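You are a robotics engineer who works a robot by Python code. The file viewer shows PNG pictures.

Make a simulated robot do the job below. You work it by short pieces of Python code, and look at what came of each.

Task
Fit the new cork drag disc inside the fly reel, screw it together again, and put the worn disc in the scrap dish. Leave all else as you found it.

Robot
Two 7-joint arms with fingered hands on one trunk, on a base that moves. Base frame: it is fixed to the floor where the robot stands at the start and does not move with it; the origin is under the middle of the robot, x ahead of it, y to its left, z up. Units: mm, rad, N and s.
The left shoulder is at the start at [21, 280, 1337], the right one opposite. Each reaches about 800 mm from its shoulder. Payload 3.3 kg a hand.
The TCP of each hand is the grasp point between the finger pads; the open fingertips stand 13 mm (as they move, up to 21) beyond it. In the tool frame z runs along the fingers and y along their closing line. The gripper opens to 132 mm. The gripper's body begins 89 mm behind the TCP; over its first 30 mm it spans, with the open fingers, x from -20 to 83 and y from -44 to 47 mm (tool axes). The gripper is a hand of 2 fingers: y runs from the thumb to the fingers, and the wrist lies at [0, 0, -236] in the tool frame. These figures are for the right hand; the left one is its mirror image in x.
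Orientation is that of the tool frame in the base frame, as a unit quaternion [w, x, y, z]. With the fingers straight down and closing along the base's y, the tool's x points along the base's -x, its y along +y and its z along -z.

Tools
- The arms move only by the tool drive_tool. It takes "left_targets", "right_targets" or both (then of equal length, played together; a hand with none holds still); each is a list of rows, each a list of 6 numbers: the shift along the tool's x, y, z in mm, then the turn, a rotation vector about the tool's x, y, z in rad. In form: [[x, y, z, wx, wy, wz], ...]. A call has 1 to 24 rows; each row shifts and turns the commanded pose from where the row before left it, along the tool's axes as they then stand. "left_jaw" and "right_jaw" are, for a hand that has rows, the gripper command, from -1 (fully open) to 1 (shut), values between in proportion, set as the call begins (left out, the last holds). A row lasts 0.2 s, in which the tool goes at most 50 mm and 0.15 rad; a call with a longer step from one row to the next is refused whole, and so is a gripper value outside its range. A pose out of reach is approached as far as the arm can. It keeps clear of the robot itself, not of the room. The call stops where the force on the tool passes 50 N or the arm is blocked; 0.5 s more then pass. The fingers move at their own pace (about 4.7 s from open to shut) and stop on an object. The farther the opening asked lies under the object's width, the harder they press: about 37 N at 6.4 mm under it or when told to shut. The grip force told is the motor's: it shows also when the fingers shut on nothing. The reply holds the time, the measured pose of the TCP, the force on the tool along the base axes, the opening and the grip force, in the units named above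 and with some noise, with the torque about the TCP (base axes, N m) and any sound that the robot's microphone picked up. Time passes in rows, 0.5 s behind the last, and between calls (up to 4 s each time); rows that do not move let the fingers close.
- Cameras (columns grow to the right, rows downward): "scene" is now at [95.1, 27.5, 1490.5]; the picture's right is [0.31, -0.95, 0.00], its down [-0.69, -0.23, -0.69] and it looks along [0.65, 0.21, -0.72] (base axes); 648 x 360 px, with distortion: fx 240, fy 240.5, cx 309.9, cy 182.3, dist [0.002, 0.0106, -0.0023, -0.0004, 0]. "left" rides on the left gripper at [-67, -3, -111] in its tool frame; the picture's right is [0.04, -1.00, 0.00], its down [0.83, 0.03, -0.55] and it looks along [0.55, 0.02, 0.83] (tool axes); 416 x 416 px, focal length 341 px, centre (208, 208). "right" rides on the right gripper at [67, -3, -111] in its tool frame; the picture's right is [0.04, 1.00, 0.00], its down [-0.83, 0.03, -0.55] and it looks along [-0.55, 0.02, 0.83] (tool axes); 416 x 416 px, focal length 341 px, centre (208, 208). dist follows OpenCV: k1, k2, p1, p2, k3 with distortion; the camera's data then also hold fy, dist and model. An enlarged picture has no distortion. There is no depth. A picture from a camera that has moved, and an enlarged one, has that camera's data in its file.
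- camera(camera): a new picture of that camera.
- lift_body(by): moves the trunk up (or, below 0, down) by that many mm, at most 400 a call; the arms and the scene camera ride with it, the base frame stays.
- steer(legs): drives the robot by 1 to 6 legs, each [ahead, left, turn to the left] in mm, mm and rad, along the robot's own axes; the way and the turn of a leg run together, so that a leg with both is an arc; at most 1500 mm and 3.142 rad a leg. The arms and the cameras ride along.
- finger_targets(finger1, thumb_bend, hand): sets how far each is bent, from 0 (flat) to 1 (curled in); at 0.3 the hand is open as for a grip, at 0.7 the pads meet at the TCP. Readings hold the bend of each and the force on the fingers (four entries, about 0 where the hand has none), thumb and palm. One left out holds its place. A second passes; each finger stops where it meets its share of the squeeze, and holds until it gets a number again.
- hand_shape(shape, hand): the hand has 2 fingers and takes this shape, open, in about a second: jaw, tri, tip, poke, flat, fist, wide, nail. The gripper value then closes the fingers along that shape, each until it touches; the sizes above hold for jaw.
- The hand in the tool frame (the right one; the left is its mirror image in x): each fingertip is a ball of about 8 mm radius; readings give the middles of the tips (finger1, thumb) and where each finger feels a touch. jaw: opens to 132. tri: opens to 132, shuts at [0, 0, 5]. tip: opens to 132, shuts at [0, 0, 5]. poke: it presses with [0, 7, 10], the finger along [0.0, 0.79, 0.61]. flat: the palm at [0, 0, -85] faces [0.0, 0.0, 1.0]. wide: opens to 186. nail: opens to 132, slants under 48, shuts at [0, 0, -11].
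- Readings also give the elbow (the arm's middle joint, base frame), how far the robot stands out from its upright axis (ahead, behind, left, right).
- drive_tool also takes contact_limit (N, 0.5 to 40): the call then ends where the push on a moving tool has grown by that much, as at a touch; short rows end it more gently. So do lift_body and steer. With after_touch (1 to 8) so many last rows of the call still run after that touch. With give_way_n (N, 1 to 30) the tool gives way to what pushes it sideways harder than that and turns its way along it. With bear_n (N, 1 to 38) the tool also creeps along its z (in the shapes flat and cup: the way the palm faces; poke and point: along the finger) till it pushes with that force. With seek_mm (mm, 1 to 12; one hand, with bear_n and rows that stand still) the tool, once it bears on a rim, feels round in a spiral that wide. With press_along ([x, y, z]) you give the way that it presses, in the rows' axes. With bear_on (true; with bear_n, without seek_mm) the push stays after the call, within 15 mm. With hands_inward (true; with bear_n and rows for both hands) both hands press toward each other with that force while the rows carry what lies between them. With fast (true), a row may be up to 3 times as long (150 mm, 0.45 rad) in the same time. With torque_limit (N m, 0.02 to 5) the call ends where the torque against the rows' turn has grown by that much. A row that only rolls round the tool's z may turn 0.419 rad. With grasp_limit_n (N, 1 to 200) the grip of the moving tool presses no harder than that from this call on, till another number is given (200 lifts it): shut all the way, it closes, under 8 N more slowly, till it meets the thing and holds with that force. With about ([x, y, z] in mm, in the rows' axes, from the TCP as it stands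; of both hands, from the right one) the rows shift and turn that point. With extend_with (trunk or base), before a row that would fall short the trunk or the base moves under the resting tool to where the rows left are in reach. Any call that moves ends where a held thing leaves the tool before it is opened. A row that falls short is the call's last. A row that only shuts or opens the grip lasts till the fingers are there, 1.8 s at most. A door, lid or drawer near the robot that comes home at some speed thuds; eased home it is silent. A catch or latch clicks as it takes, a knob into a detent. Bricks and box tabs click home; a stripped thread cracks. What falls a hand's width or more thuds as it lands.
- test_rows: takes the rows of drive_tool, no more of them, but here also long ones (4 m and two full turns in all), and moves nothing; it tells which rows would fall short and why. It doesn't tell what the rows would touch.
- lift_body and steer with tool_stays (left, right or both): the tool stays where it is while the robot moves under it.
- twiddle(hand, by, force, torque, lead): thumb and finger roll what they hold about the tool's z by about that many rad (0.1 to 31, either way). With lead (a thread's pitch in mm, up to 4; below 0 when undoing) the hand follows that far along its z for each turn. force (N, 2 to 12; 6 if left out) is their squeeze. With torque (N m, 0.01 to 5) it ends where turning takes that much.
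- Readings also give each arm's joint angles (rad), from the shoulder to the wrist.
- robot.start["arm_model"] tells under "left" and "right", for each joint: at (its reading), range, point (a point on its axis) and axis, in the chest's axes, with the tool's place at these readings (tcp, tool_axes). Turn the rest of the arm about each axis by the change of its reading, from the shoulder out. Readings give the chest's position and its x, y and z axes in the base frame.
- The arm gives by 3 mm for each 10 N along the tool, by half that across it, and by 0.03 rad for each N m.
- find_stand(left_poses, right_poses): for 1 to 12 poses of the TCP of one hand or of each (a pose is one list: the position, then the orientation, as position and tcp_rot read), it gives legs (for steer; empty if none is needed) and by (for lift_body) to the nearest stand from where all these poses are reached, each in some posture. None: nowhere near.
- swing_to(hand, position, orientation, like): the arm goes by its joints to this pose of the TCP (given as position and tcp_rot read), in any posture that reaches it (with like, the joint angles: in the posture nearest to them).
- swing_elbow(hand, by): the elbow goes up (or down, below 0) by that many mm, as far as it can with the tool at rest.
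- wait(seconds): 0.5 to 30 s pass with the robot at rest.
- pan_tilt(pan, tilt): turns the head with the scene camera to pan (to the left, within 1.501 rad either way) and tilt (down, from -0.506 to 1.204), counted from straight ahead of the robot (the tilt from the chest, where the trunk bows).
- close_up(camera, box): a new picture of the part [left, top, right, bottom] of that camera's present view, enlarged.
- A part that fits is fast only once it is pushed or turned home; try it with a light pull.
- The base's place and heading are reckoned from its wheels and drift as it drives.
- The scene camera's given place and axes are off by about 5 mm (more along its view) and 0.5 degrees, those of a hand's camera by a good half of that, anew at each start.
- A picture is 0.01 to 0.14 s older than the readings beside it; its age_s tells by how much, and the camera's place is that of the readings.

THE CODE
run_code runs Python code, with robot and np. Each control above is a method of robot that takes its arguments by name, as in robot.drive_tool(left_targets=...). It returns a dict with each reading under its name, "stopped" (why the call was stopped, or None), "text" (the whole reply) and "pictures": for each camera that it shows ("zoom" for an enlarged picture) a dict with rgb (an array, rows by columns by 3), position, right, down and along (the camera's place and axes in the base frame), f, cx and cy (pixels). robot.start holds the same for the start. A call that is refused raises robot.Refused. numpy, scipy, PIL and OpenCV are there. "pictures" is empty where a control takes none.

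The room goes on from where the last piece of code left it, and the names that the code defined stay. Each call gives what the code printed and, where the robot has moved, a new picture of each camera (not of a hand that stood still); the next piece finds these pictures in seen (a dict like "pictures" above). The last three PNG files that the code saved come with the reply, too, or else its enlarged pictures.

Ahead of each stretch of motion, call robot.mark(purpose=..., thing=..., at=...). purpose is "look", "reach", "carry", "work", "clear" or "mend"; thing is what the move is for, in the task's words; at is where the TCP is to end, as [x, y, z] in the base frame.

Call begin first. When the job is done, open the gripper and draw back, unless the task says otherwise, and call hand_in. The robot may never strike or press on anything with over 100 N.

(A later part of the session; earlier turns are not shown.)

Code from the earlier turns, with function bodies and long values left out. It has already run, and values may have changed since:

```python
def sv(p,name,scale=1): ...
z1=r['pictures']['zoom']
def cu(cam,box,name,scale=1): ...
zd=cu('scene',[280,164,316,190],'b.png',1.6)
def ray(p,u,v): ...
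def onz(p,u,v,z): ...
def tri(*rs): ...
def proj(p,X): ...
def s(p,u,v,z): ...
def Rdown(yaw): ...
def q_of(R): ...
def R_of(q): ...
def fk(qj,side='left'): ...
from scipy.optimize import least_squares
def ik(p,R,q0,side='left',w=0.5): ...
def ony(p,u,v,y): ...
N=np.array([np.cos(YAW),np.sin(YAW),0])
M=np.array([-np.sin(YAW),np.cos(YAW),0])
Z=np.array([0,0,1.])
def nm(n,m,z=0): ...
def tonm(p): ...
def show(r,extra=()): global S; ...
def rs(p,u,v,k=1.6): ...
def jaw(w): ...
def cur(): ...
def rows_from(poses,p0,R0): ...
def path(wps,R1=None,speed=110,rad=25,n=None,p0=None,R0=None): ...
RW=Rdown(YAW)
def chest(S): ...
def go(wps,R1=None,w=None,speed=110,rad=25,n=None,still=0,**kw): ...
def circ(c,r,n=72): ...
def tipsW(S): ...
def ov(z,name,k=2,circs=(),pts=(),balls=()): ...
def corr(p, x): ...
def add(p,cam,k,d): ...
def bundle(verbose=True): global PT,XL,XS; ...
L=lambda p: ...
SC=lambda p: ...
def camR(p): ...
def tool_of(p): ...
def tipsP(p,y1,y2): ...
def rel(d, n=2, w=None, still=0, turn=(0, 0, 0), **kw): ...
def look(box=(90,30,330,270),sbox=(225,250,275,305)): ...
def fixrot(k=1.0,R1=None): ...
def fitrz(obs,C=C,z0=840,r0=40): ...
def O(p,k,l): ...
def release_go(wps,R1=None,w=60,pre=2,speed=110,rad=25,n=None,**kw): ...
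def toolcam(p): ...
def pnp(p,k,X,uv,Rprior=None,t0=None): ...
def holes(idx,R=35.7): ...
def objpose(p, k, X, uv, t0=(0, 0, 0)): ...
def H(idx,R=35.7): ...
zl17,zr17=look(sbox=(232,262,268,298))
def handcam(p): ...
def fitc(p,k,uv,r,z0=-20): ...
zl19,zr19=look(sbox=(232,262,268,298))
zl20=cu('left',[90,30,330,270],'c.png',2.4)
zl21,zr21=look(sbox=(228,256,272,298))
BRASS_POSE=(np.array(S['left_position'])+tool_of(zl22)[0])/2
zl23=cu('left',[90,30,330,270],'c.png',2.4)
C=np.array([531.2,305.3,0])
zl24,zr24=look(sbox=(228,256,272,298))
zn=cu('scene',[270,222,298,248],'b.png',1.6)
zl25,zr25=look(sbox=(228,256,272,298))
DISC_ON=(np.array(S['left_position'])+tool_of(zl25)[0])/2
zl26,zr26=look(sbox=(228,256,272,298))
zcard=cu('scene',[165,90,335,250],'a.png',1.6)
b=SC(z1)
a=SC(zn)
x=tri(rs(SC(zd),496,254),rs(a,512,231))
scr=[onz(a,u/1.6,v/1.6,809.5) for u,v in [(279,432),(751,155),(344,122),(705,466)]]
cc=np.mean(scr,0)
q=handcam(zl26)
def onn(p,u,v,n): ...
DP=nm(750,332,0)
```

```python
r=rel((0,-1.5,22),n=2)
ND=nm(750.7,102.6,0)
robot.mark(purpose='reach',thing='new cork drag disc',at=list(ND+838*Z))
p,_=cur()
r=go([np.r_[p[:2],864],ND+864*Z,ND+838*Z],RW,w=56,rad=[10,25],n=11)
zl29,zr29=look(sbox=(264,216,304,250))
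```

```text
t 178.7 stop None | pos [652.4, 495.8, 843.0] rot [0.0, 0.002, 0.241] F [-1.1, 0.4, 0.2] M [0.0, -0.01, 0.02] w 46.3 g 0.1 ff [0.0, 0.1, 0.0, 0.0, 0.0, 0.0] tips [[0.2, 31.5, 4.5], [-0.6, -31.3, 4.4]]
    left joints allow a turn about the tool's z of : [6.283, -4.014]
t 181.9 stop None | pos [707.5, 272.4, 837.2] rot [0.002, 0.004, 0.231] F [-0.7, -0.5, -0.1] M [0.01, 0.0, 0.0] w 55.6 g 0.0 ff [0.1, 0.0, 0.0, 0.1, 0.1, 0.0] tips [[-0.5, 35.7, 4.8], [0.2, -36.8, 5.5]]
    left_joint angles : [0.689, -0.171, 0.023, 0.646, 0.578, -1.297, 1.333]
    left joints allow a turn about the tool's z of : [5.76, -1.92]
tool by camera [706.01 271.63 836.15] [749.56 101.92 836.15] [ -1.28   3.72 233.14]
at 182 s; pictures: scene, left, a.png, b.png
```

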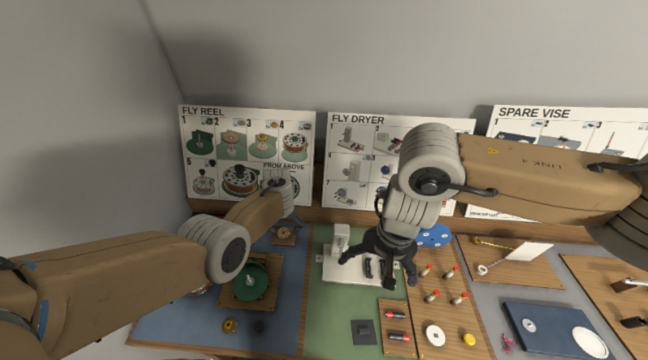

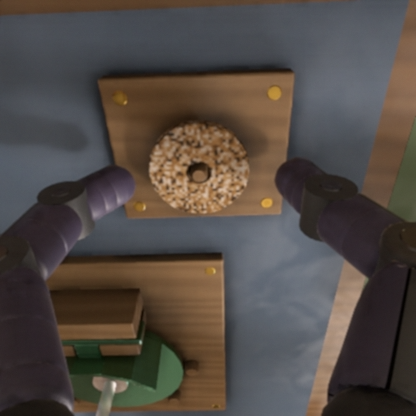

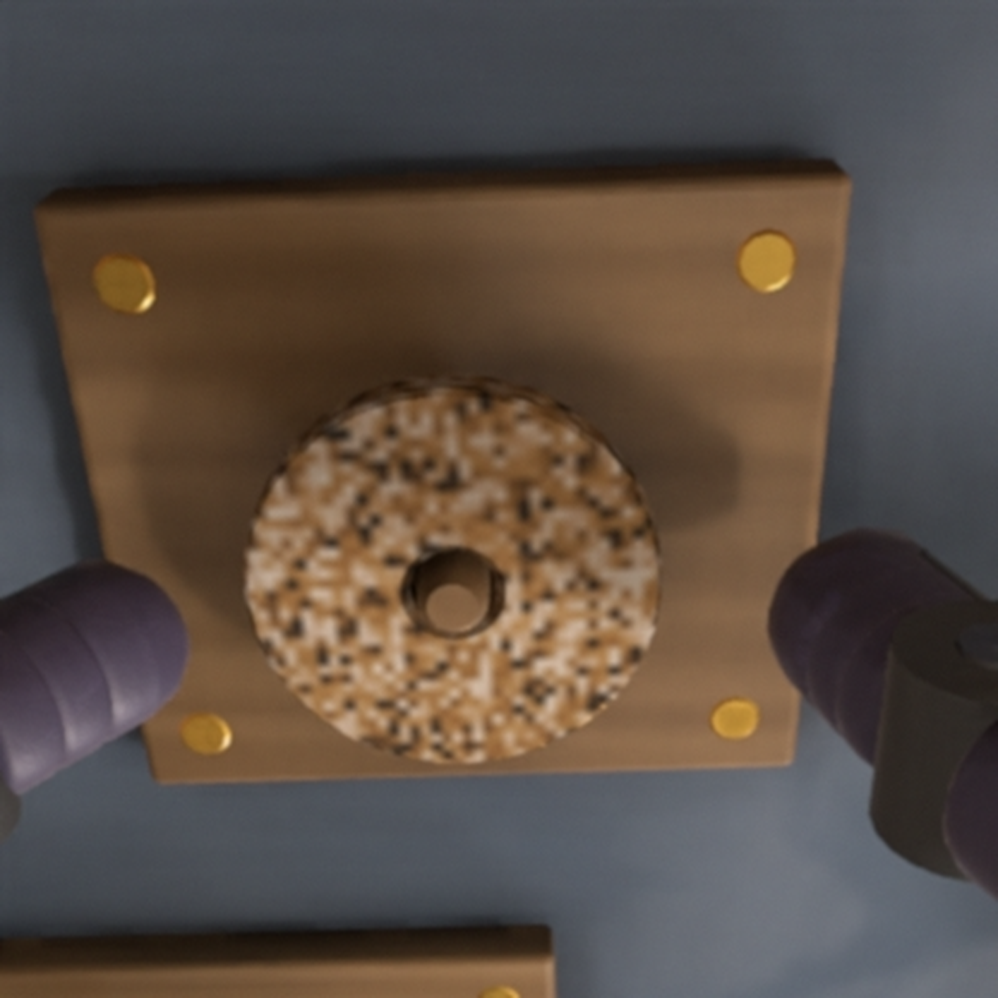

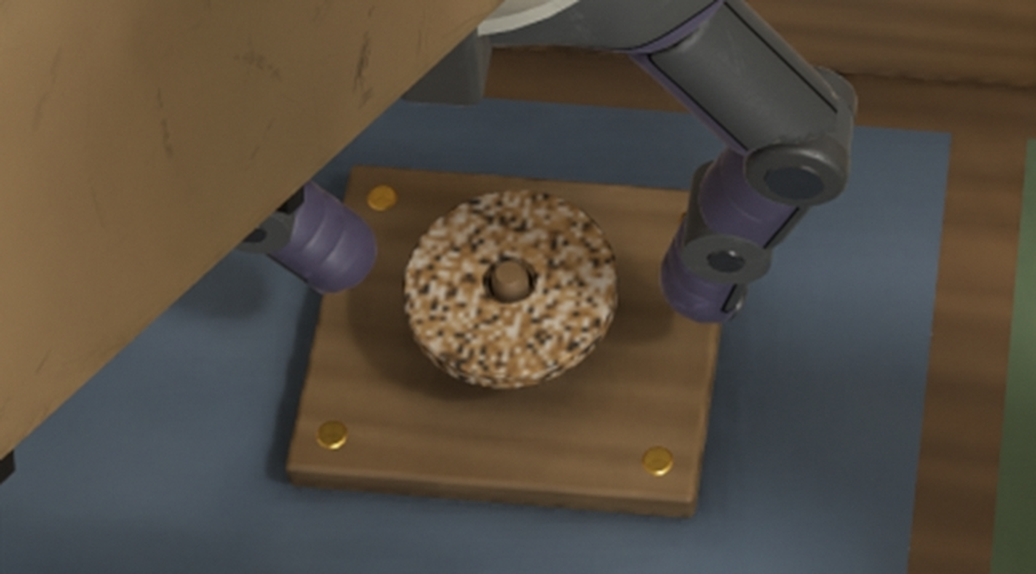

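```python
nd=[(245,580),(268,495),(330,428),(450,392),(560,418),(632,485),(660,575),(640,660),(575,730),(462,764),(350,738),(275,672)]
for r_ in (20.5,21): print(r_,fitc(zl29,2.4,nd,r_,-10))
op=objpose(zl29,2.4,[(27,32,0),(27,-32,0),(-27,-32,0),(-27,32,0)],[(124,283),(767,261),(735,718),(206,733)],(0,0,-25)); print(op)
print(fitrz(O(handcam(zl29),2.4,nd),op[0],-10,21))
# worn disc as held, for comparison
wh=[(468,446),(340,481),(275,550),(590,477),(660,545),(670,690),(620,765),(475,822),(330,775),(272,705)]
for r_ in (20.5,21): print('held worn',r_,fitc(zl26,2.4,wh,r_,-3))
a=SC(zr29); t,R=tool_of(zl29); T=tipsP(zl29,36,-36.5); print(proj(a,T)*1.6)
x=tri(rs(L(zl29),453,591,2.4),rs(a,511,281)); print(x,R.inv().apply(x[0]-t)*[-1,1,-1])
```

```text
20.5 (array([  0.86,   2.03, -11.58]), np.float64(0.15605786853482684))
21 (array([ -0.72,   2.19, -14.63]), np.float64(0.15986416315911))
(array([  0.29,   2.  , -29.82]), array([-11.12, -10.56, -10.46]), np.float64(0.4088744919690217))
(array([ 20.68, -12.66]), array([ 0.17, -0.06, -0.02,  0.02,  0.12, -0.05, -0.17, -0.16, -0.06,
        0.02,  0.05,  0.14]))
held worn 20.5 (array([-1.49,  0.61, -4.57]), np.float64(0.2897373958876237))
held worn 21 (array([-3.13,  0.74, -7.45]), np.float64(0.2968041759005686))
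[[328.67 258.21]
 [697.63 283.77]]
(array([707.03, 273.31, 825.06]), [0.6423803508354426, 0.642380350835308]) [  1.42   1.41 -11.09]
at 182 s; pictures: none, as the robot has not moved
```

```python
robot.mark(purpose='reach',thing='new cork drag disc',at=list(ND+829*Z))
r=rel((1.5,2.0,-7.8),n=3,w=50)
r=show(robot.drive_tool(left_targets=[[0.]*6]*3,left_jaw=1.0,grasp_limit_n=6))
zl30,zr30=look(sbox=(264,216,304,250))
```

```text
t 182.9 stop None | pos [706.8, 275.1, 830.1] rot [0.002, 0.004, 0.231] F [-0.6, -0.4, 0.0] M [-0.01, -0.01, -0.04] w 48.2 g 0.0 ff [0.0, 0.1, 0.1, 0.1, 0.0, 0.1] tips [[0.0, 32.9, 5.3], [-0.1, -32.6, 4.8]]
    left joints allow a turn about the tool's z of : [5.585, -1.92]
t 184.3 stop None | pos [706.7, 274.9, 830.1] rot [0.002, 0.004, 0.231] F [-0.5, -0.2, 0.5] M [-0.03, 0.0, 0.0] w 36.8 g 6.5 ff [5.5, 0.0, 0.1, 0.0, 5.8, 0.1] tips [[-0.4, 26.8, 4.8], [0.0, -26.7, 5.2]]
    left_mean force : [-0.07, -0.07, -0.1]
    left_touch : [[1.8, 20.9, 5.2], [0.2, -20.6, 4.8]]
    right_mean force : [0.02, -0.16, 0.36]
    left joints allow a turn about the tool's z of : [5.585, -1.92]
tool by camera [707.74 275.11 830.5 ] [752.05 104.92 830.5 ] [  0.45   3.13 231.82]
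at 184 s; pictures: scene, left, a.png, b.png
```

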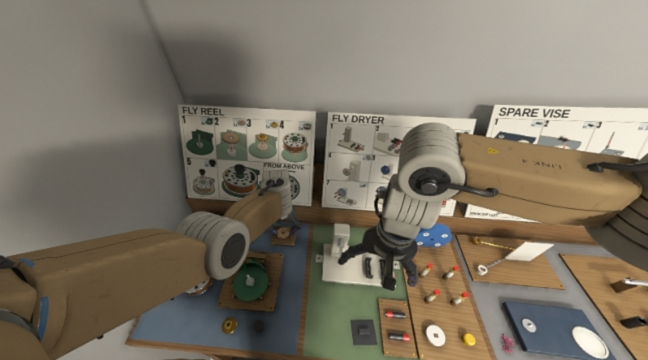

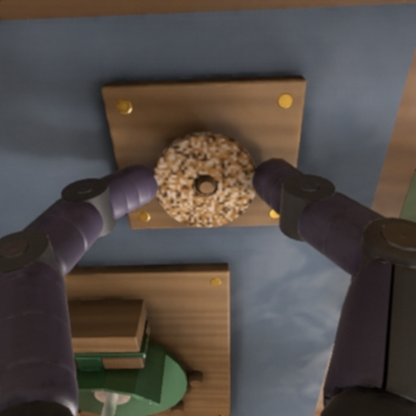

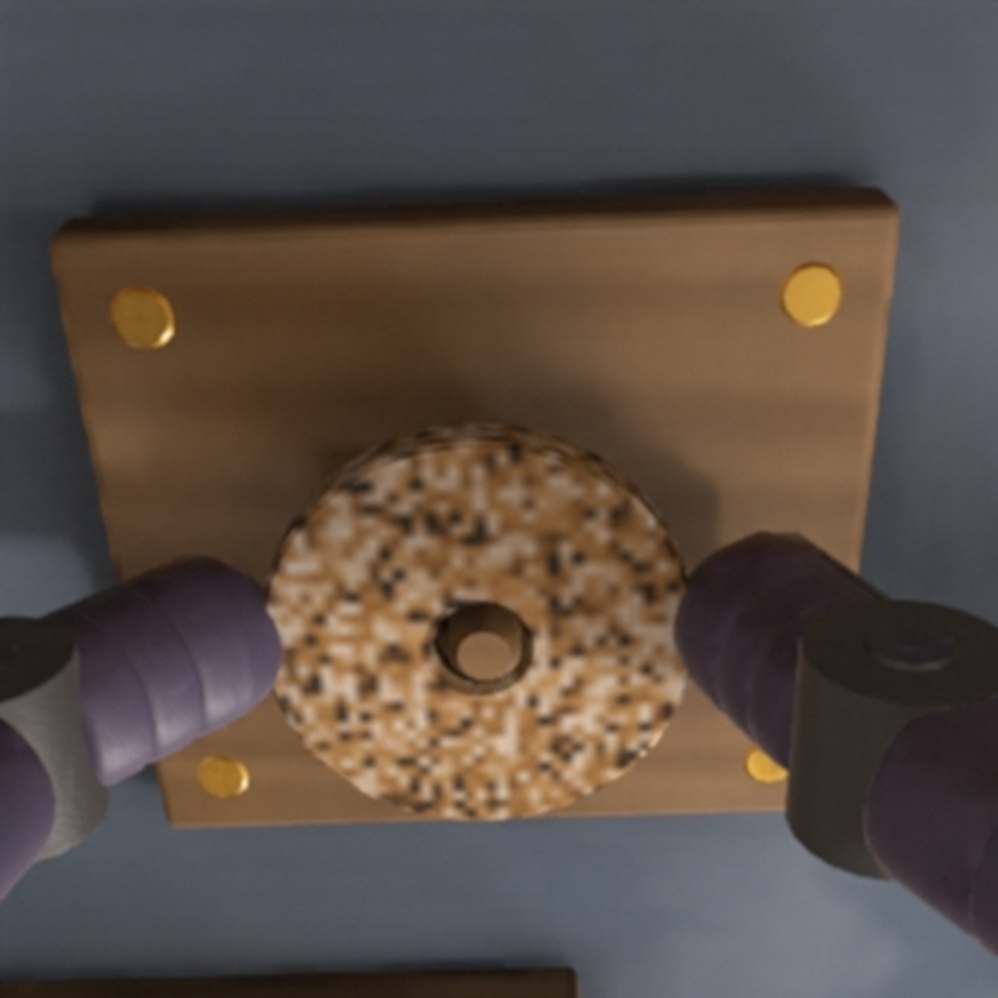

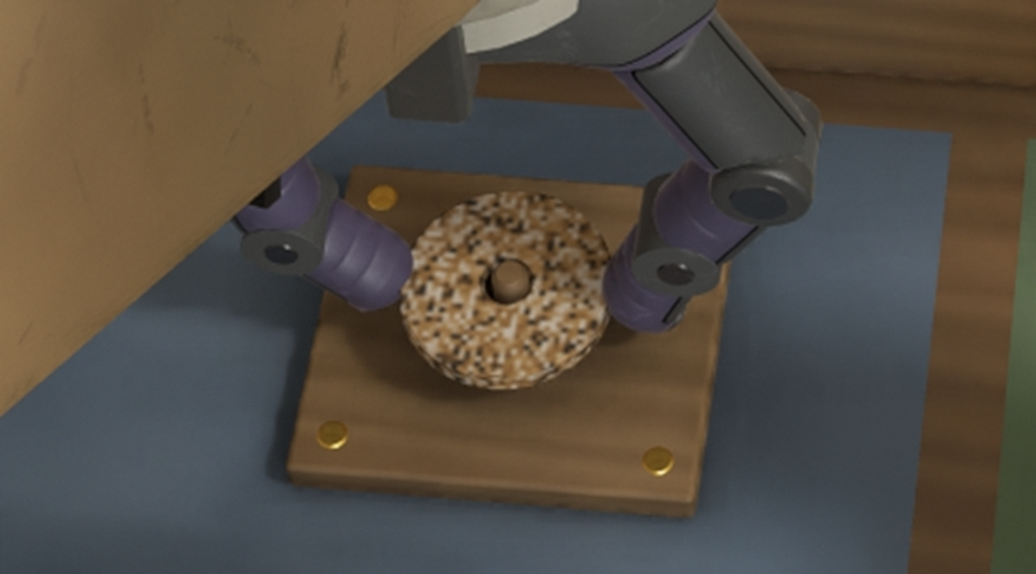

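```python
T=np.r_[DISC_ON[:2],0]+0.9*M-0.3*N
robot.mark(purpose='carry',thing='new cork drag disc (onto the spindle)',at=list(T+831*Z))
p,_=cur()
r=go([np.r_[707.2,275,892],T+892*Z,T+877*Z],RW,rad=[30,12],n=14)
zl31,zr31=look(sbox=(228,256,272,298))
```

```text
t 188.1 stop None | pos [532.9, 305.7, 877.2] rot [0.0, 0.0, 0.235] F [0.6, 0.9, 0.2] M [0.01, 0.03, 0.0] w 36.8 g 5.8 ff [5.7, 0.1, 0.0, 0.1, 5.7, 0.0] tips [[-0.4, 26.8, 4.8], [0.0, -26.7, 5.2]]
    left_touch : [[1.4, 21.2, 5.9], [1.2, -21.5, 4.9]]
    left_joint angles : [0.079, 0.279, -0.565, 1.819, 1.056, -1.887, 1.335]
    left joints allow a turn about the tool's z of : [5.236, -1.745]
tool by camera [532.76 305.48 877.93] [588.74 174.72 877.93] [ -0.91   0.46 232.13]
at 188 s; pictures: scene, left, a.png, b.png
```

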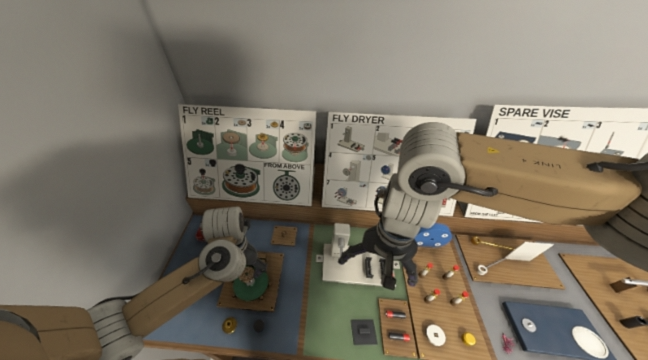

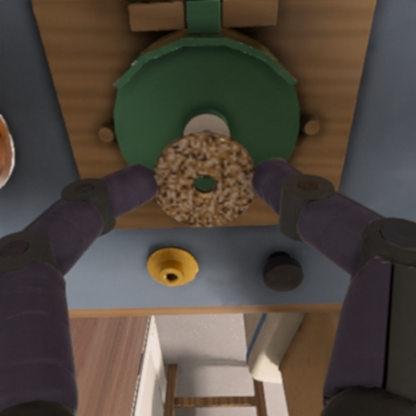

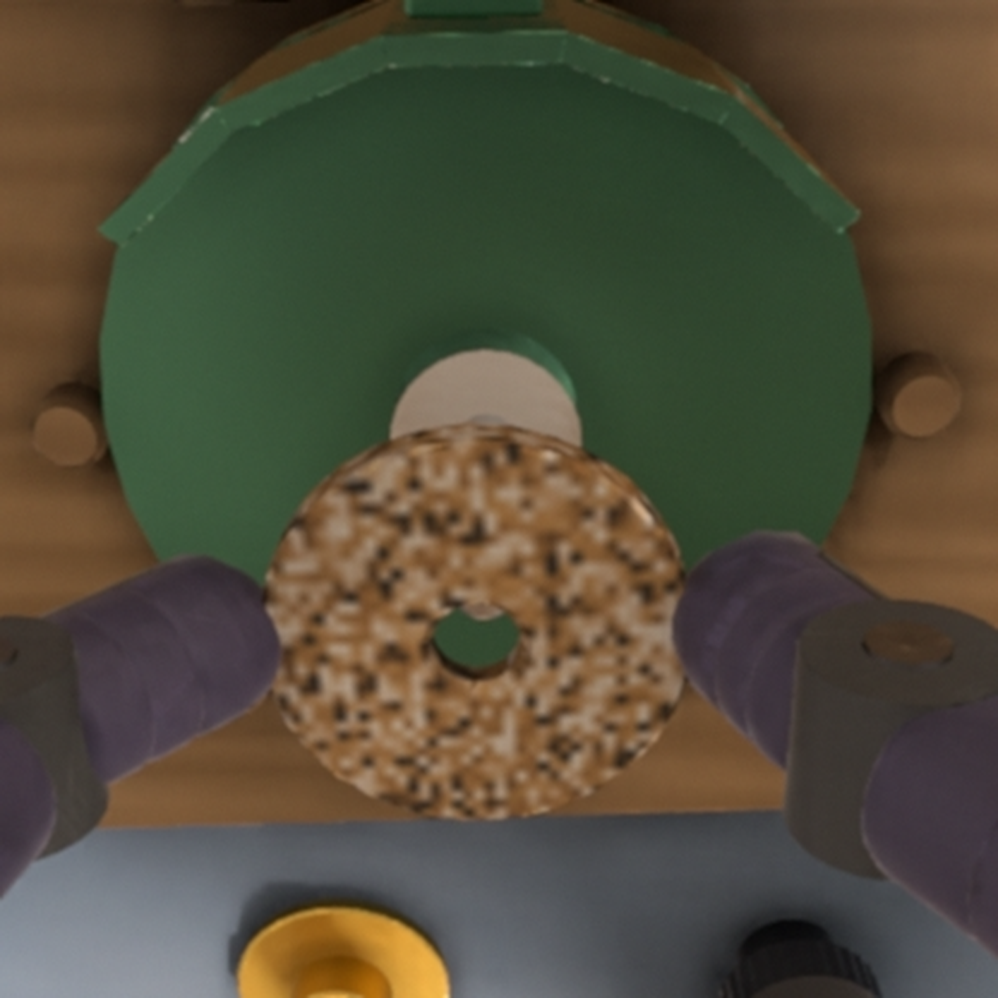

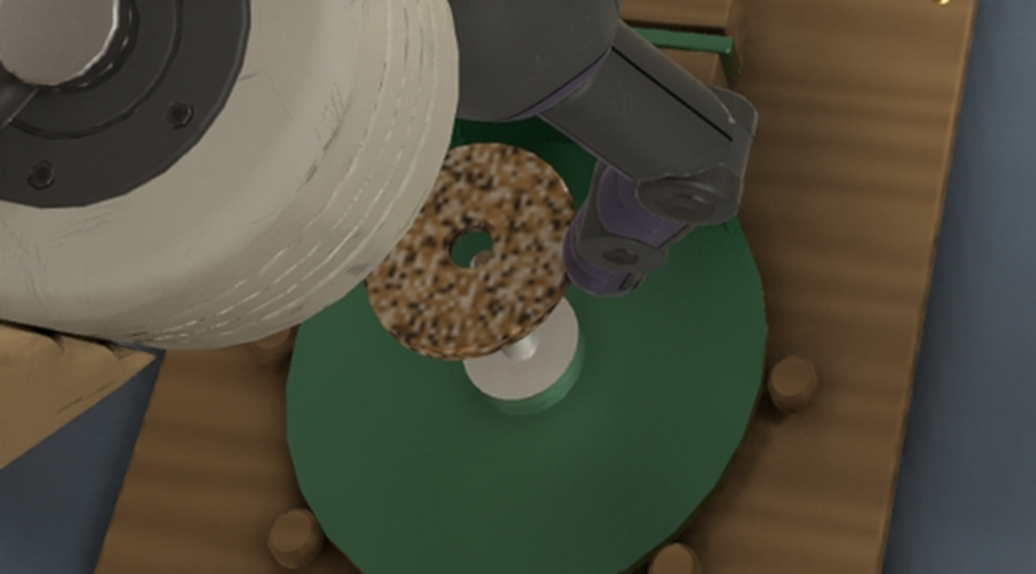

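```python
WALLANG=np.radians([50,30,10,-10,-30,-50])
def framepose(p,k,uv,extra=None):
    idx=[i for i,u in enumerate(uv) if u is not None]
    X=[nm(50*np.cos(WALLANG[i]),50*np.sin(WALLANG[i]),843.4) for i in idx]; U=[uv[i] for i in idx]
    t,rv,e=pnp(p,k,X,U,t0=[0,0,tool_of(p)[0][2]])
    return tonm(t),round(rv[2]),round(e,2)
print('25',framepose(zl25,2.4,[None,(90,233),(321,131),(583,126),(820,215),(983,370)]),tonm(tool_of(zl25)[0]))
print('24',framepose(zl24,2.4,[None,(118,221),(336,125),(583,121),(804,208),(961,354)]),tonm(tool_of(zl24)[0]))
print('20',framepose(zl20,2.4,[(2,320),(141,177),(348,84),(583,81),(793,162),(946,303)]),tonm(tool_of(zl20)[0]))
print('17',framepose(zl17,2.4,[(34,287),(166,153),(360,65),(577,62),(772,139),(914,272)]),tonm(tool_of(zl17)[0]))
print('26',framepose(zl26,2.4,[(104,211),(211,96),(376,19),(557,16),(723,81),(847,196)]),tonm(tool_of(zl26)[0]))
print('31',framepose(zl31,2.4,[(100,230),(215,109),(383,34),(567,30),(735,97),(861,215)]),tonm(tool_of(zl31)[0]))
print('disc',fitc(zl31,2.4,[(476,441),(350,475),(282,548),(600,472),(670,545),(678,690),(628,765),(482,821),(338,775),(279,705)],20.5,-3))
q=handcam(zl31)
for p,uv,z in [(zl25,(466,897),32),(zl24,(471,850),26),(zl20,(476,780),18),(zl17,(477,711),7.8),(zl31,(482,599),-15)]: print(onz(handcam(p),uv[0]/2.4,uv[1]/2.4,z))
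```

```text
25 (array([  1.31,  -0.25, 830.49]), 28, np.float64(1.12)) [587.16 174.59 830.67]
24 (array([  2.15,  -0.01, 837.12]), 32, np.float64(1.16)) [588.01 175.14 836.72]
20 (array([  0.63,   0.62, 844.85]), 28, np.float64(1.3)) [587.47 175.   845.22]
17 (array([  0.78,   0.62, 854.69]), 29, np.float64(1.3)) [587.37 175.32 854.81]
26 (array([  0.52,   0.35, 881.54]), 24, np.float64(1.94)) [586.87 175.48 880.71]
31 (array([  1.23,   1.05, 877.32]), 29, np.float64(0.97)) [588.74 174.72 877.93]
disc (array([-0.81, -0.18, -3.77]), np.float64(0.3358168942322095))
[-1.98  0.43 32.  ]
[-2.23  0.13 26.  ]
[-1.18 -0.27 18.  ]
[-0.88 -0.31  7.8 ]
[ -1.75  -0.64 -15.  ]
at 188 s; pictures: none, as the robot has not moved
```

```python
def relrows(ds,**kw):
    R=R_of(S['left_tcp_rot']); rows=[[float(x) for x in np.r_[R.inv().apply(nm(*d)),0,0,0]] for d in ds]
    return show(robot.drive_tool(left_targets=rows,**kw))
r=relrows([(-0.7,-0.7,-3)]+[(0,0,-2.5)]*4,contact_limit=2)
zl32,zr32=look(sbox=(228,256,272,298))
```

```text
t 189.6 stop None | pos [531.3, 303.3, 864.9] rot [0.002, 0.0, 0.231] F [0.2, 0.3, 0.8] M [0.04, 0.0, 0.02] w 36.8 g 5.7 ff [5.9, 0.0, 0.1, 0.1, 5.7, 0.1] tips [[-0.4, 26.8, 4.8], [0.0, -26.7, 5.2]]
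    left_touch : [[0.5, 21.1, 5.8], [1.1, -21.5, 5.2]]
    left joints allow a turn about the tool's z of : [5.236, -1.92]
tool by camera [531.39 304.95 861.97] [587.3  174.53 861.97] [  1.33  -1.9  232.2 ]
at 190 s; pictures: scene, left, a.png, b.png
```

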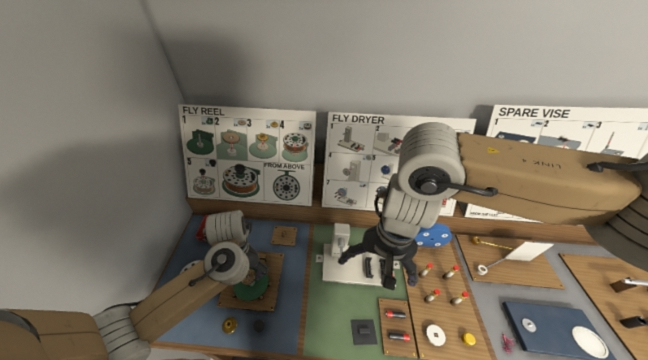

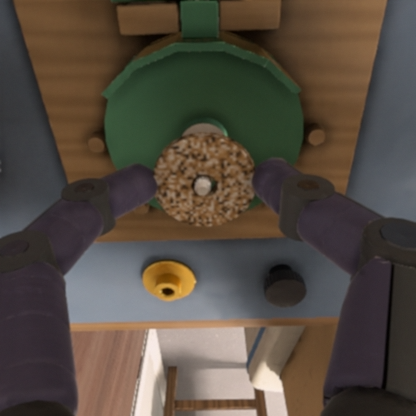

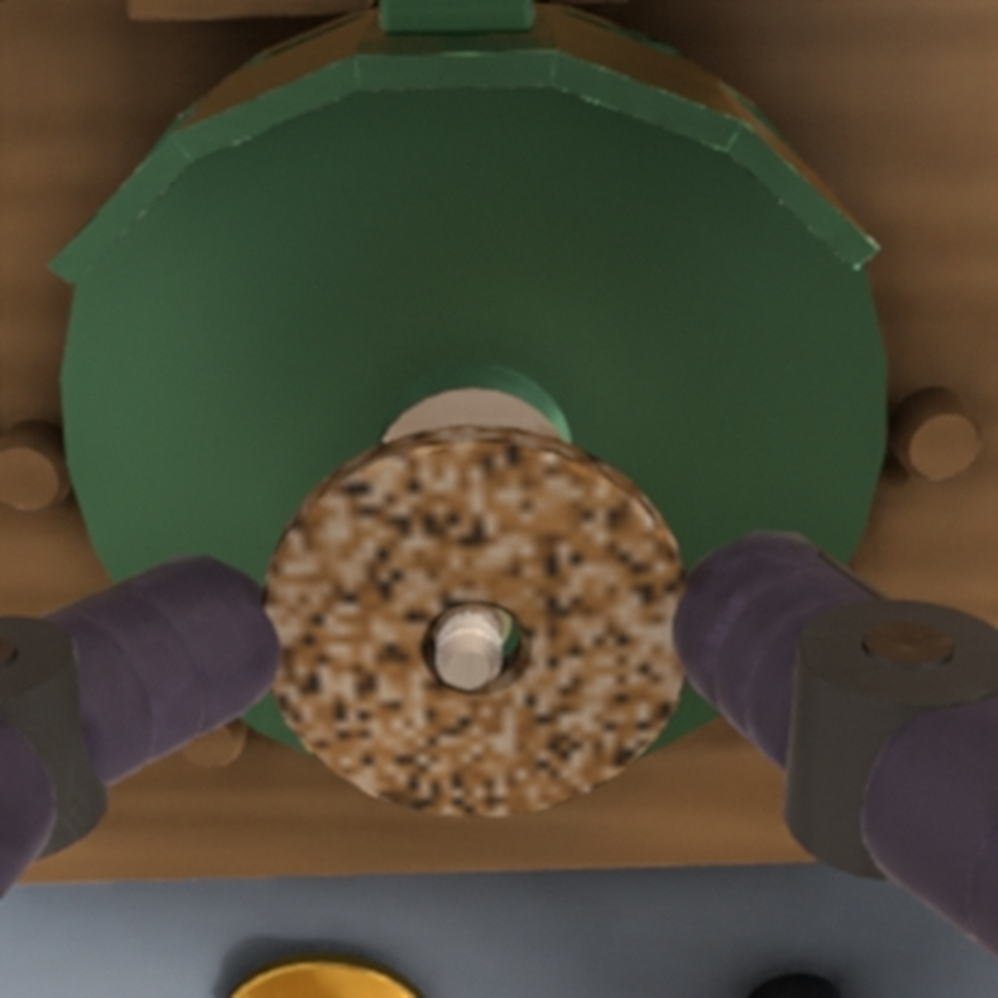

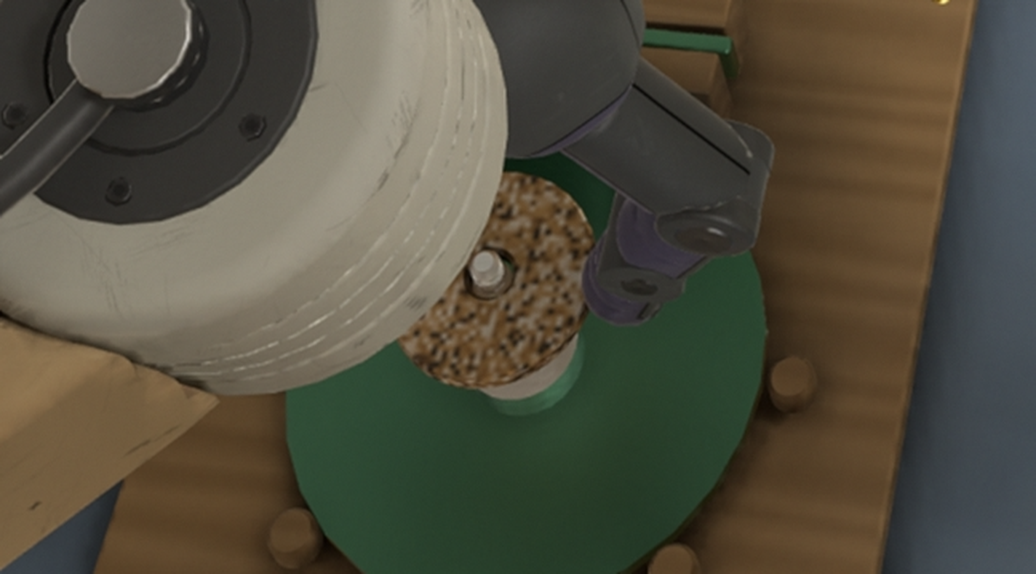

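```python
r=relrows([(0.1,0.6,-1.5)]+[(0,0,-4)]*7+[(0,0,-1.2)]*7,contact_limit=2.5)
zl33,zr33=look(sbox=(228,256,272,298))
```

```text
t 192.8 stop stopped in row 13 (left hand): the force on the tool changed by as much as was asked; the commanded pose now lies on the row's line, as far along as the tool got | pos [531.9, 304.2, 831.0] rot [0.002, -0.002, 0.231] F [0.2, 1.1, 1.7] M [0.0, -0.01, -0.03] w 36.7 g 6.2 ff [6.0, 0.1, 0.0, 0.0, 5.8, 0.1] tips [[-0.4, 26.8, 4.8], [0.0, -26.7, 5.2]]
    left_touch : [[0.9, 20.6, 5.0], [1.6, -20.2, 4.7]]
    left joints allow a turn about the tool's z of : [5.934, -2.094]
    stopped in row 13 (left hand) : the force on the tool changed by as much as was asked; the commanded pose now lies on the row's line, as far along as the tool got
tool by camera [531.55 305.37 829.6 ] [587.55 174.9  829.6 ] [  0.03  -1.5  231.11]
at 193 s; pictures: scene, left, a.png, b.png
```

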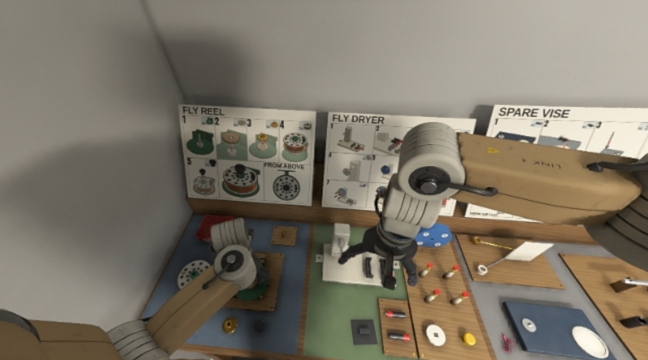

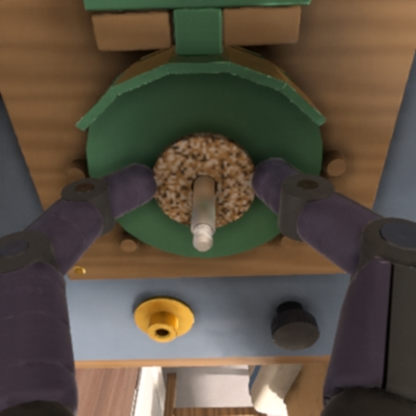

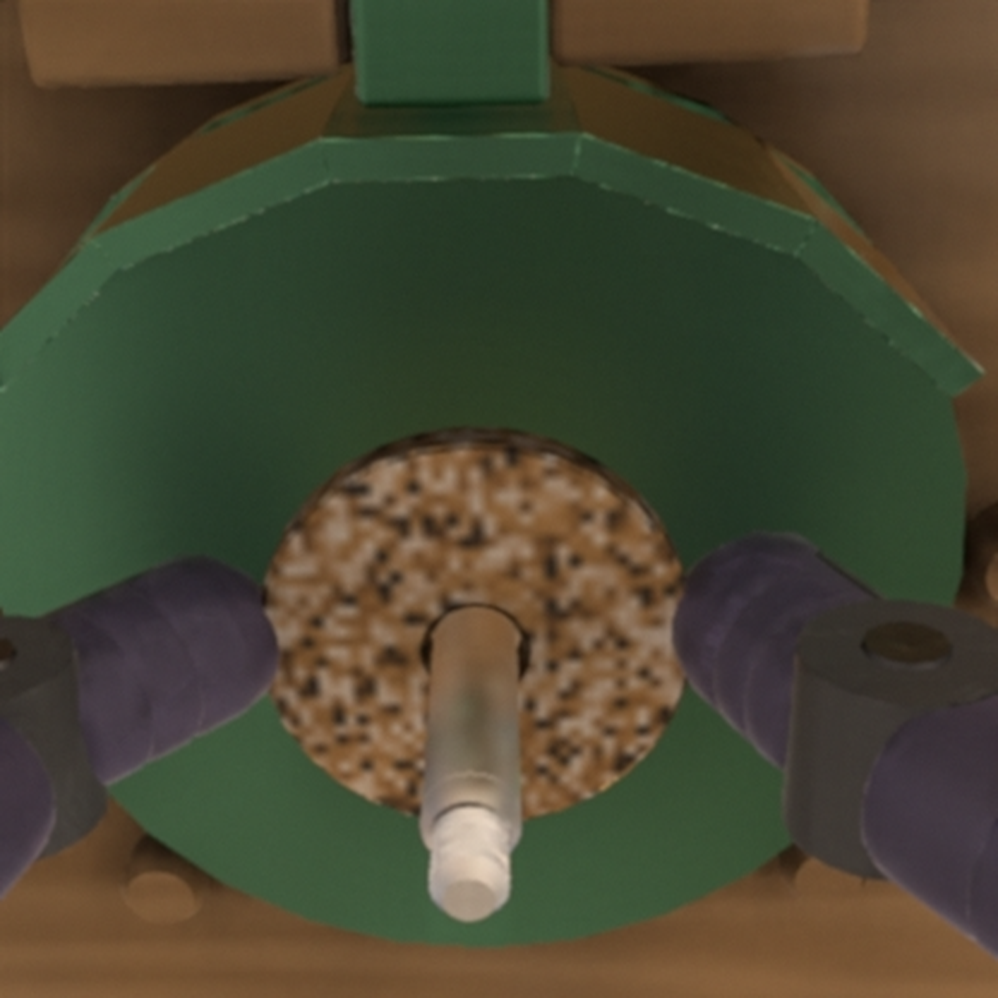

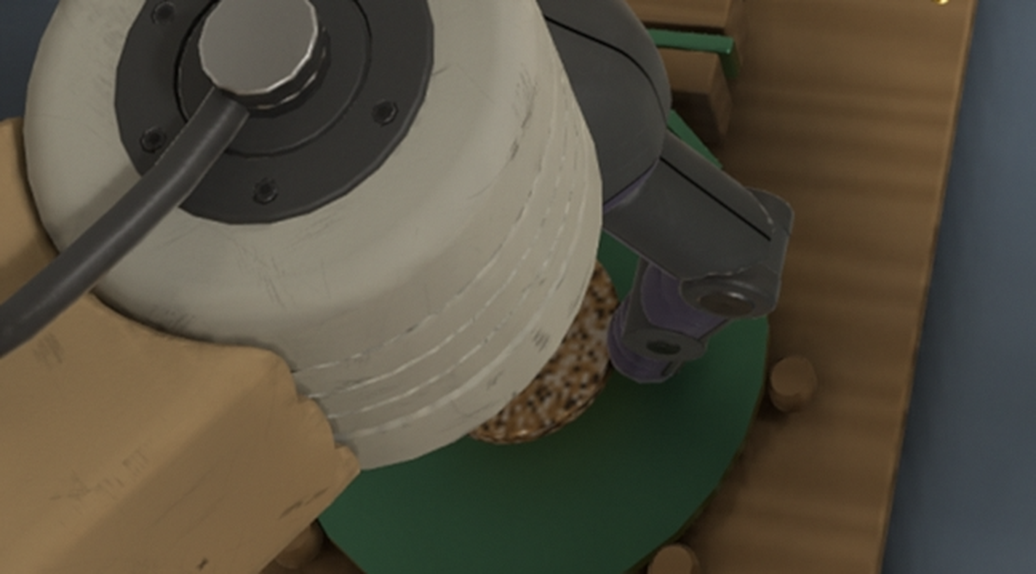

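```python
robot.mark(purpose='clear',thing='new cork drag disc',at=list(C+856*Z))
p,_=cur()
r=release_go([p+25*Z],w=52,pre=2,n=2)
robot.mark(purpose='reach',thing='brass pressure plate',at=list(BRASS_POSE))
p,_=cur(); B=np.r_[BRASS_POSE[:2],0]-0.3*N
r=go([np.r_[p[:2],874],B+868*Z,B+825*Z],RW,w=25,rad=[9,25],n=10)
zl34,zr34=look(sbox=(228,256,272,298))
```

```text
t 194.7 stop None | pos [532.3, 306.4, 856.5] rot [0.002, -0.002, 0.233] F [-0.2, 0.1, -0.3] M [-0.01, 0.03, 0.02] w 51.5 g 0.0 ff [0.0, 0.0, 0.0, 0.0, 0.0, 0.0] tips [[-0.6, 34.2, 5.5], [-0.1, -35.1, 5.1]]
    left_joint angles : [0.051, 0.197, -0.492, 1.731, 1.068, -1.789, 1.237]
    left joints allow a turn about the tool's z of : [5.411, -1.92]
t 197.1 stop None | pos [416.4, 308.5, 824.2] rot [-0.006, 0.002, 0.231] F [-0.3, -0.8, -0.1] M [0.03, -0.02, 0.01] w 26.7 g 0.0 ff [0.0, 0.0, 0.0, 0.0, 0.0, 0.1] tips [[0.0, 19.3, 4.9], [0.7, -21.0, 3.7]]
    left_joint angles : [-0.333, 0.166, -0.44, 1.948, 1.173, -1.576, 1.096]
    left joints allow a turn about the tool's z of : [5.76, -2.094]
tool by camera [416.79 308.8  823.81] [476.66 204.63 823.81] [ -5.41   1.32 230.03]
at 197 s; pictures: scene, left, a.png, b.png
```

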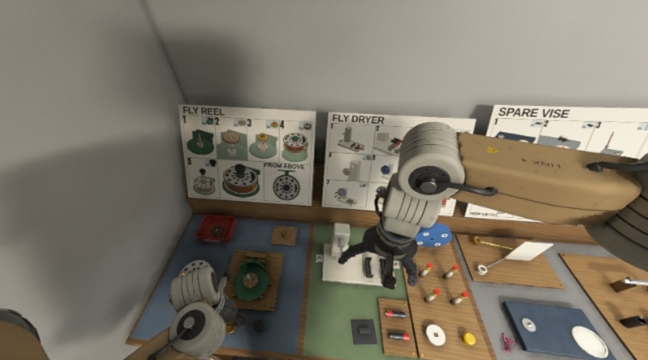

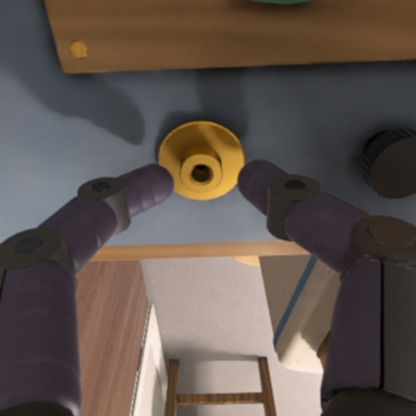

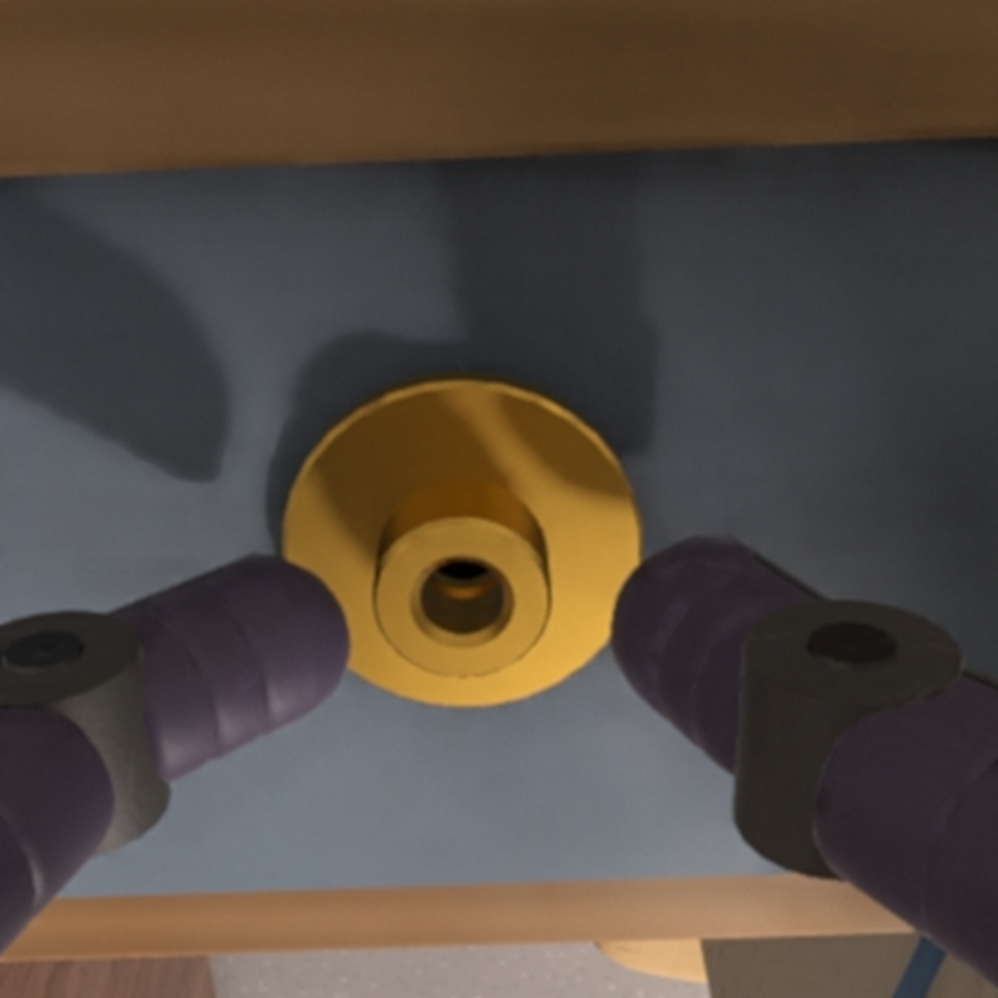

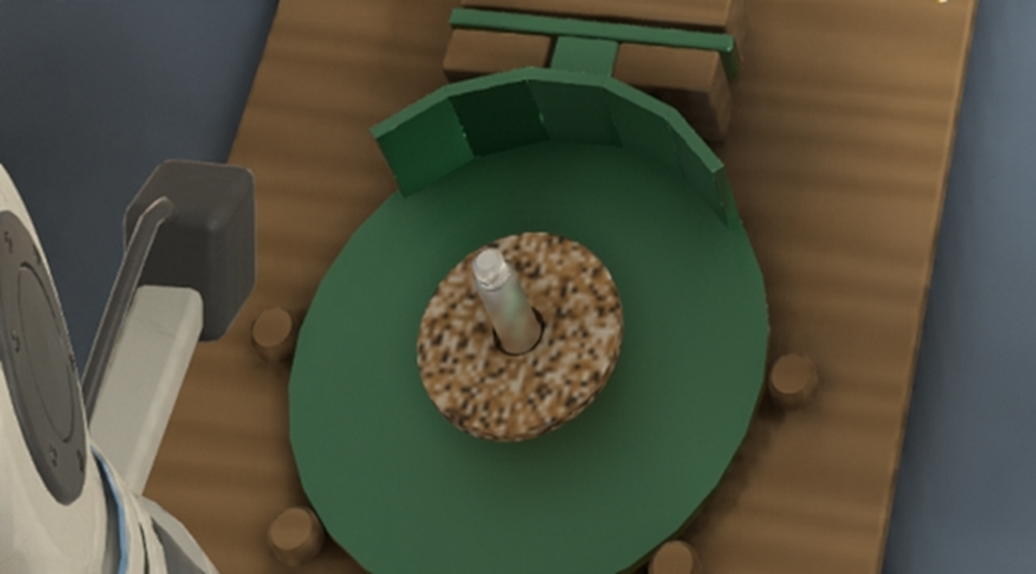

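```python
from scipy.ndimage import map_coordinates, gaussian_filter
def autoc(p,c0,r,angs=None,win=0.9,it=3):
    q=handcam(p); img=p['rgb'].astype(float); c=np.array(c0,float)
    angs=np.radians(np.arange(0,360,6) if angs is None else np.array(angs))
    for _ in range(it):
        pts=[]
        for a in angs:
            d=np.array([np.cos(a),np.sin(a),0]); rr=np.linspace(r-win,r+win,37)
            uv=proj(q,c+rr[:,None]*d)
            v=np.stack([map_coordinates(img[...,k],[uv[:,1]-.5,uv[:,0]-.5],order=1) for k in range(3)],1)
            g=np.linalg.norm(np.gradient(gaussian_filter(v,(1.5,0)),axis=0),axis=1); pts.append(uv[np.argmax(g)])
        f=lambda x:[np.linalg.norm((onz(q,u,v,x[2])-x)[:2])-r for u,v in pts]
        s_=least_squares(f,c,loss='soft_l1',f_scale=0.1); c=s_.x
    return c,float(np.median(np.abs(s_.fun)))
c34=fitc(zl34,2.4,[(462,378),(370,402),(305,463),(283,535),(350,672),(462,706),(570,678),(640,530),(612,450),(545,398)],19); print(c34)
A=list(range(-70,71,5))+list(range(145,216,5))
print('now',autoc(zl34,c34[0],19,A)); print('19',autoc(zl19,(-0.6,-0.2,-15.5),19,list(range(-70,71,5))+list(range(148,164,2))+list(range(197,213,2)))); print('21',autoc(zl21,(-0.6,-0.3,-14.6),19,A)); print('23',autoc(zl23,(-1,-0.6,-14.4),19,A)); print(S['left_elbow'])
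```

```text
(array([ -0.04,   1.31, -21.94]), np.float64(0.25613358881636117))
now (array([ -0.35,   1.29, -22.6 ]), 0.050293591326841636)
19 (array([ -0.72,  -0.27, -15.86]), 0.051510844276979384)
21 (array([ -1.35,  -0.31, -16.11]), 0.0536499402839965)
23 (array([ -1.34,  -0.71, -14.97]), 0.04974716987331185)
[182.5, 353.2, 1093.0]
at 197 s; pictures: none, as the robot has not moved
```

```python
r=rel((0.2,1.5,-6.2),n=2)
r=show(robot.drive_tool(left_targets=[[0.]*6]*3,left_jaw=1.0,grasp_limit_n=7))
zl35,zr35=look(sbox=(228,256,272,298)); print(autoc(zl35,(-0.6,-0.3,-15.8),19,A))
```

```text
t 197.9 stop None | pos [414.2, 308.7, 819.1] rot [-0.004, 0.0, 0.231] F [-0.6, -1.0, -0.4] M [0.03, -0.01, -0.01] w 26.7 g 0.0 ff [0.1, 0.1, 0.0, 0.0, 0.1, 0.0] tips [[0.0, 19.3, 4.9], [0.7, -21.0, 3.7]]
    left joints allow a turn about the tool's z of : [5.76, -2.094]
t 199.2 stop None | pos [414.6, 308.8, 819.1] rot [-0.004, -0.002, 0.231] F [0.2, -0.7, -0.3] M [0.0, 0.05, 0.0] w 16.1 g 6.7 ff [5.5, 0.0, 0.0, 0.0, 5.9, 0.0] tips [[-0.1, 13.5, 5.1], [-0.1, -14.7, 3.6]]
    left_mean force : [-0.09, -0.24, 0.17]
    left_touch : [[-1.4, 8.0, 4.7], [1.6, -8.1, 4.3]]
    right_mean force : [0.16, -0.1, -0.03]
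    left joints allow a turn about the tool's z of : [5.76, -2.094]
tool by camera [416.68 310.98 817.63] [477.04 206.78 817.63] [ -2.57   0.34 230.81]
(array([  0.42,  -0.67, -16.3 ]), 0.0626377074171458)
at 199 s; pictures: scene, left, a.png, b.png
```

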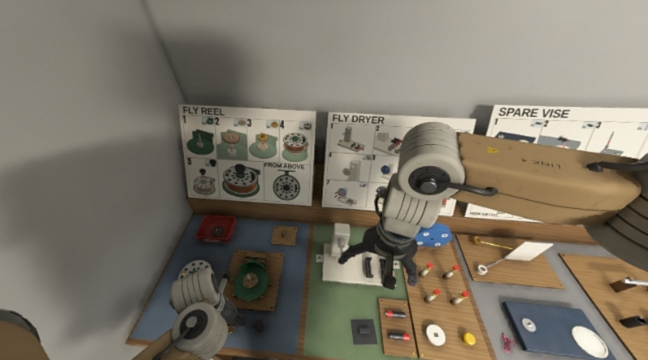

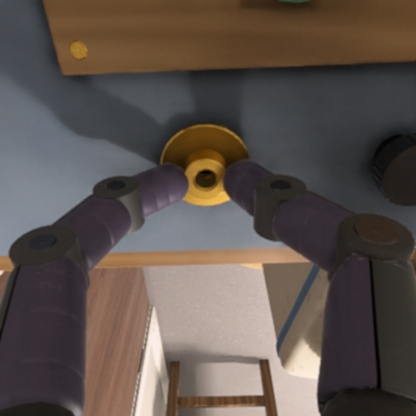

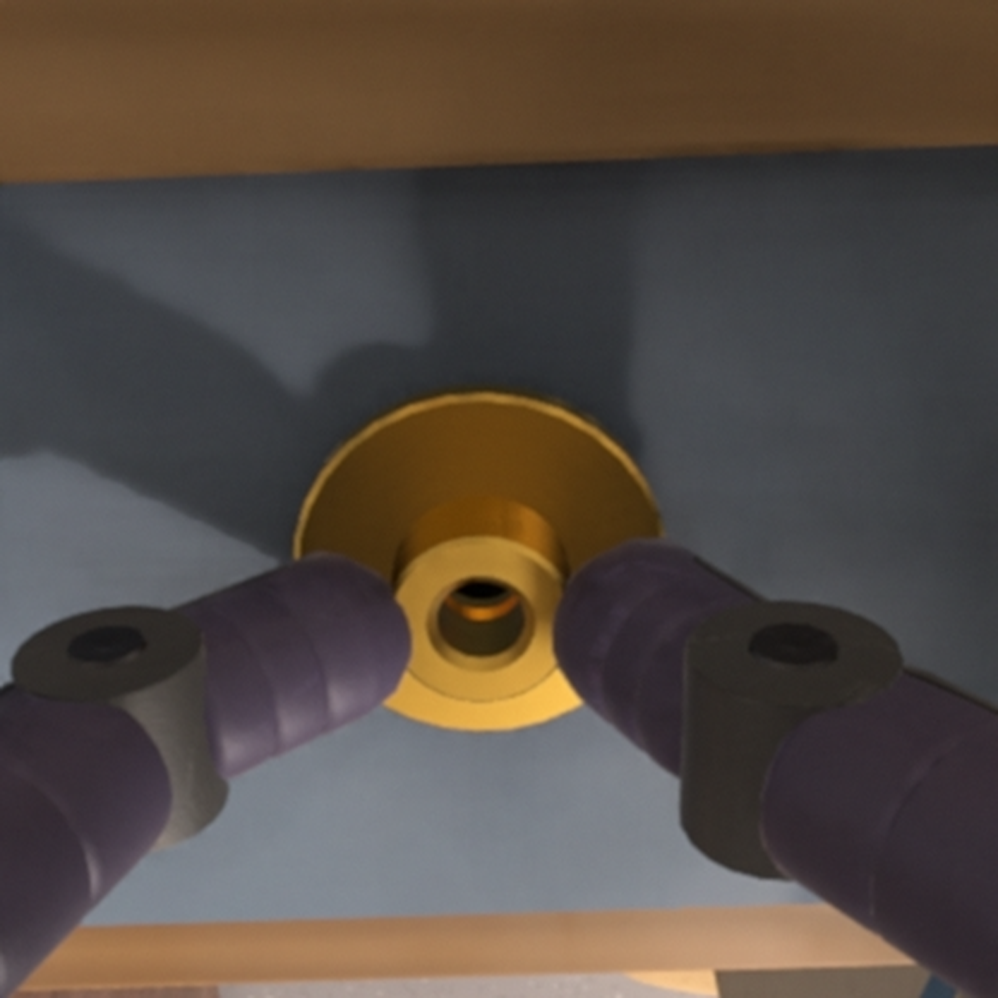

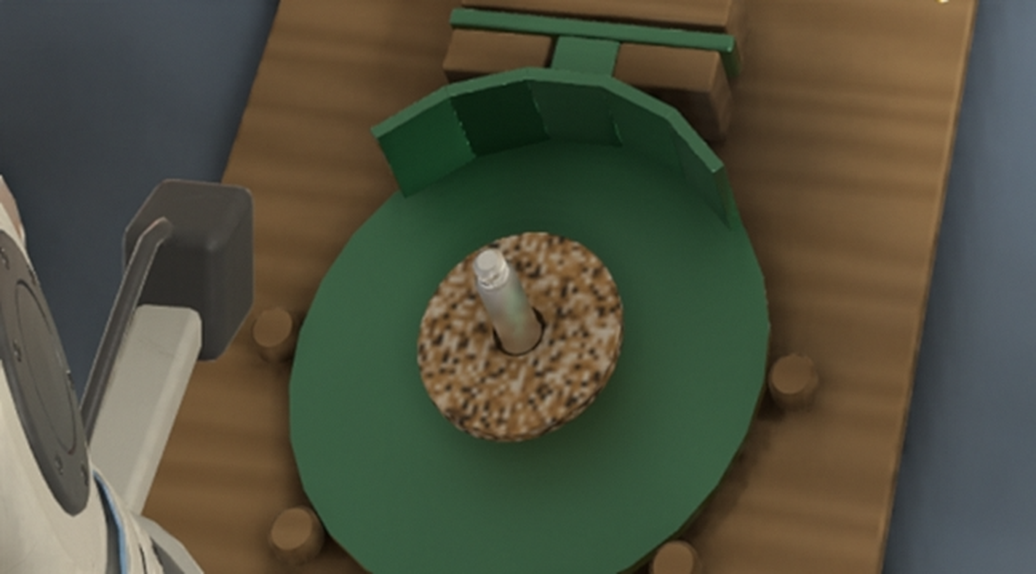

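```python
C=np.array([530.6,305.0,0])
T=C-0.5*N+0.6*M
robot.mark(purpose='carry',thing='brass pressure plate (onto the spindle)',at=list(T+845*Z))
p,_=cur()
r=go([np.r_[p[:2],899],T+899*Z,T+887*Z],RW,rad=[25,8],n=13)
zl36,zr36=look(sbox=(228,256,272,298)); print(autoc(zl36,(0.4,-0.6,-16.3),19,A))
```

```text
t 200.3 stop stopped in row 4 (left hand): the held thing left the tool; the commanded pose is now the measured one | pos [416.1, 310.1, 857.2] rot [0.002, -0.004, 0.231] F [0.8, -1.1, -0.1] M [-0.04, 0.0, -0.02] w 0.5 g 0.2 ff [0.0, 0.0, 0.1, 0.1, 0.0, 0.0] tips [[0.0, 8.4, 5.2], [0.0, -9.8, 5.5]]
    left_joint angles : [-0.274, 0.408, -0.661, 2.103, 1.152, -1.714, 1.407]
    left joints allow a turn about the tool's z of : [4.887, -1.571]
    stopped in row 4 (left hand) : the held thing left the tool; the commanded pose is now the measured one
tool by camera [416.6  310.44 856.03] [476.85 206.28 856.03] [ -1.31  -2.71 231.05]
(array([  1.64,  -0.63, -14.79]), 0.300362789925952)
at 200 s; pictures: scene, left, a.png, b.png
```

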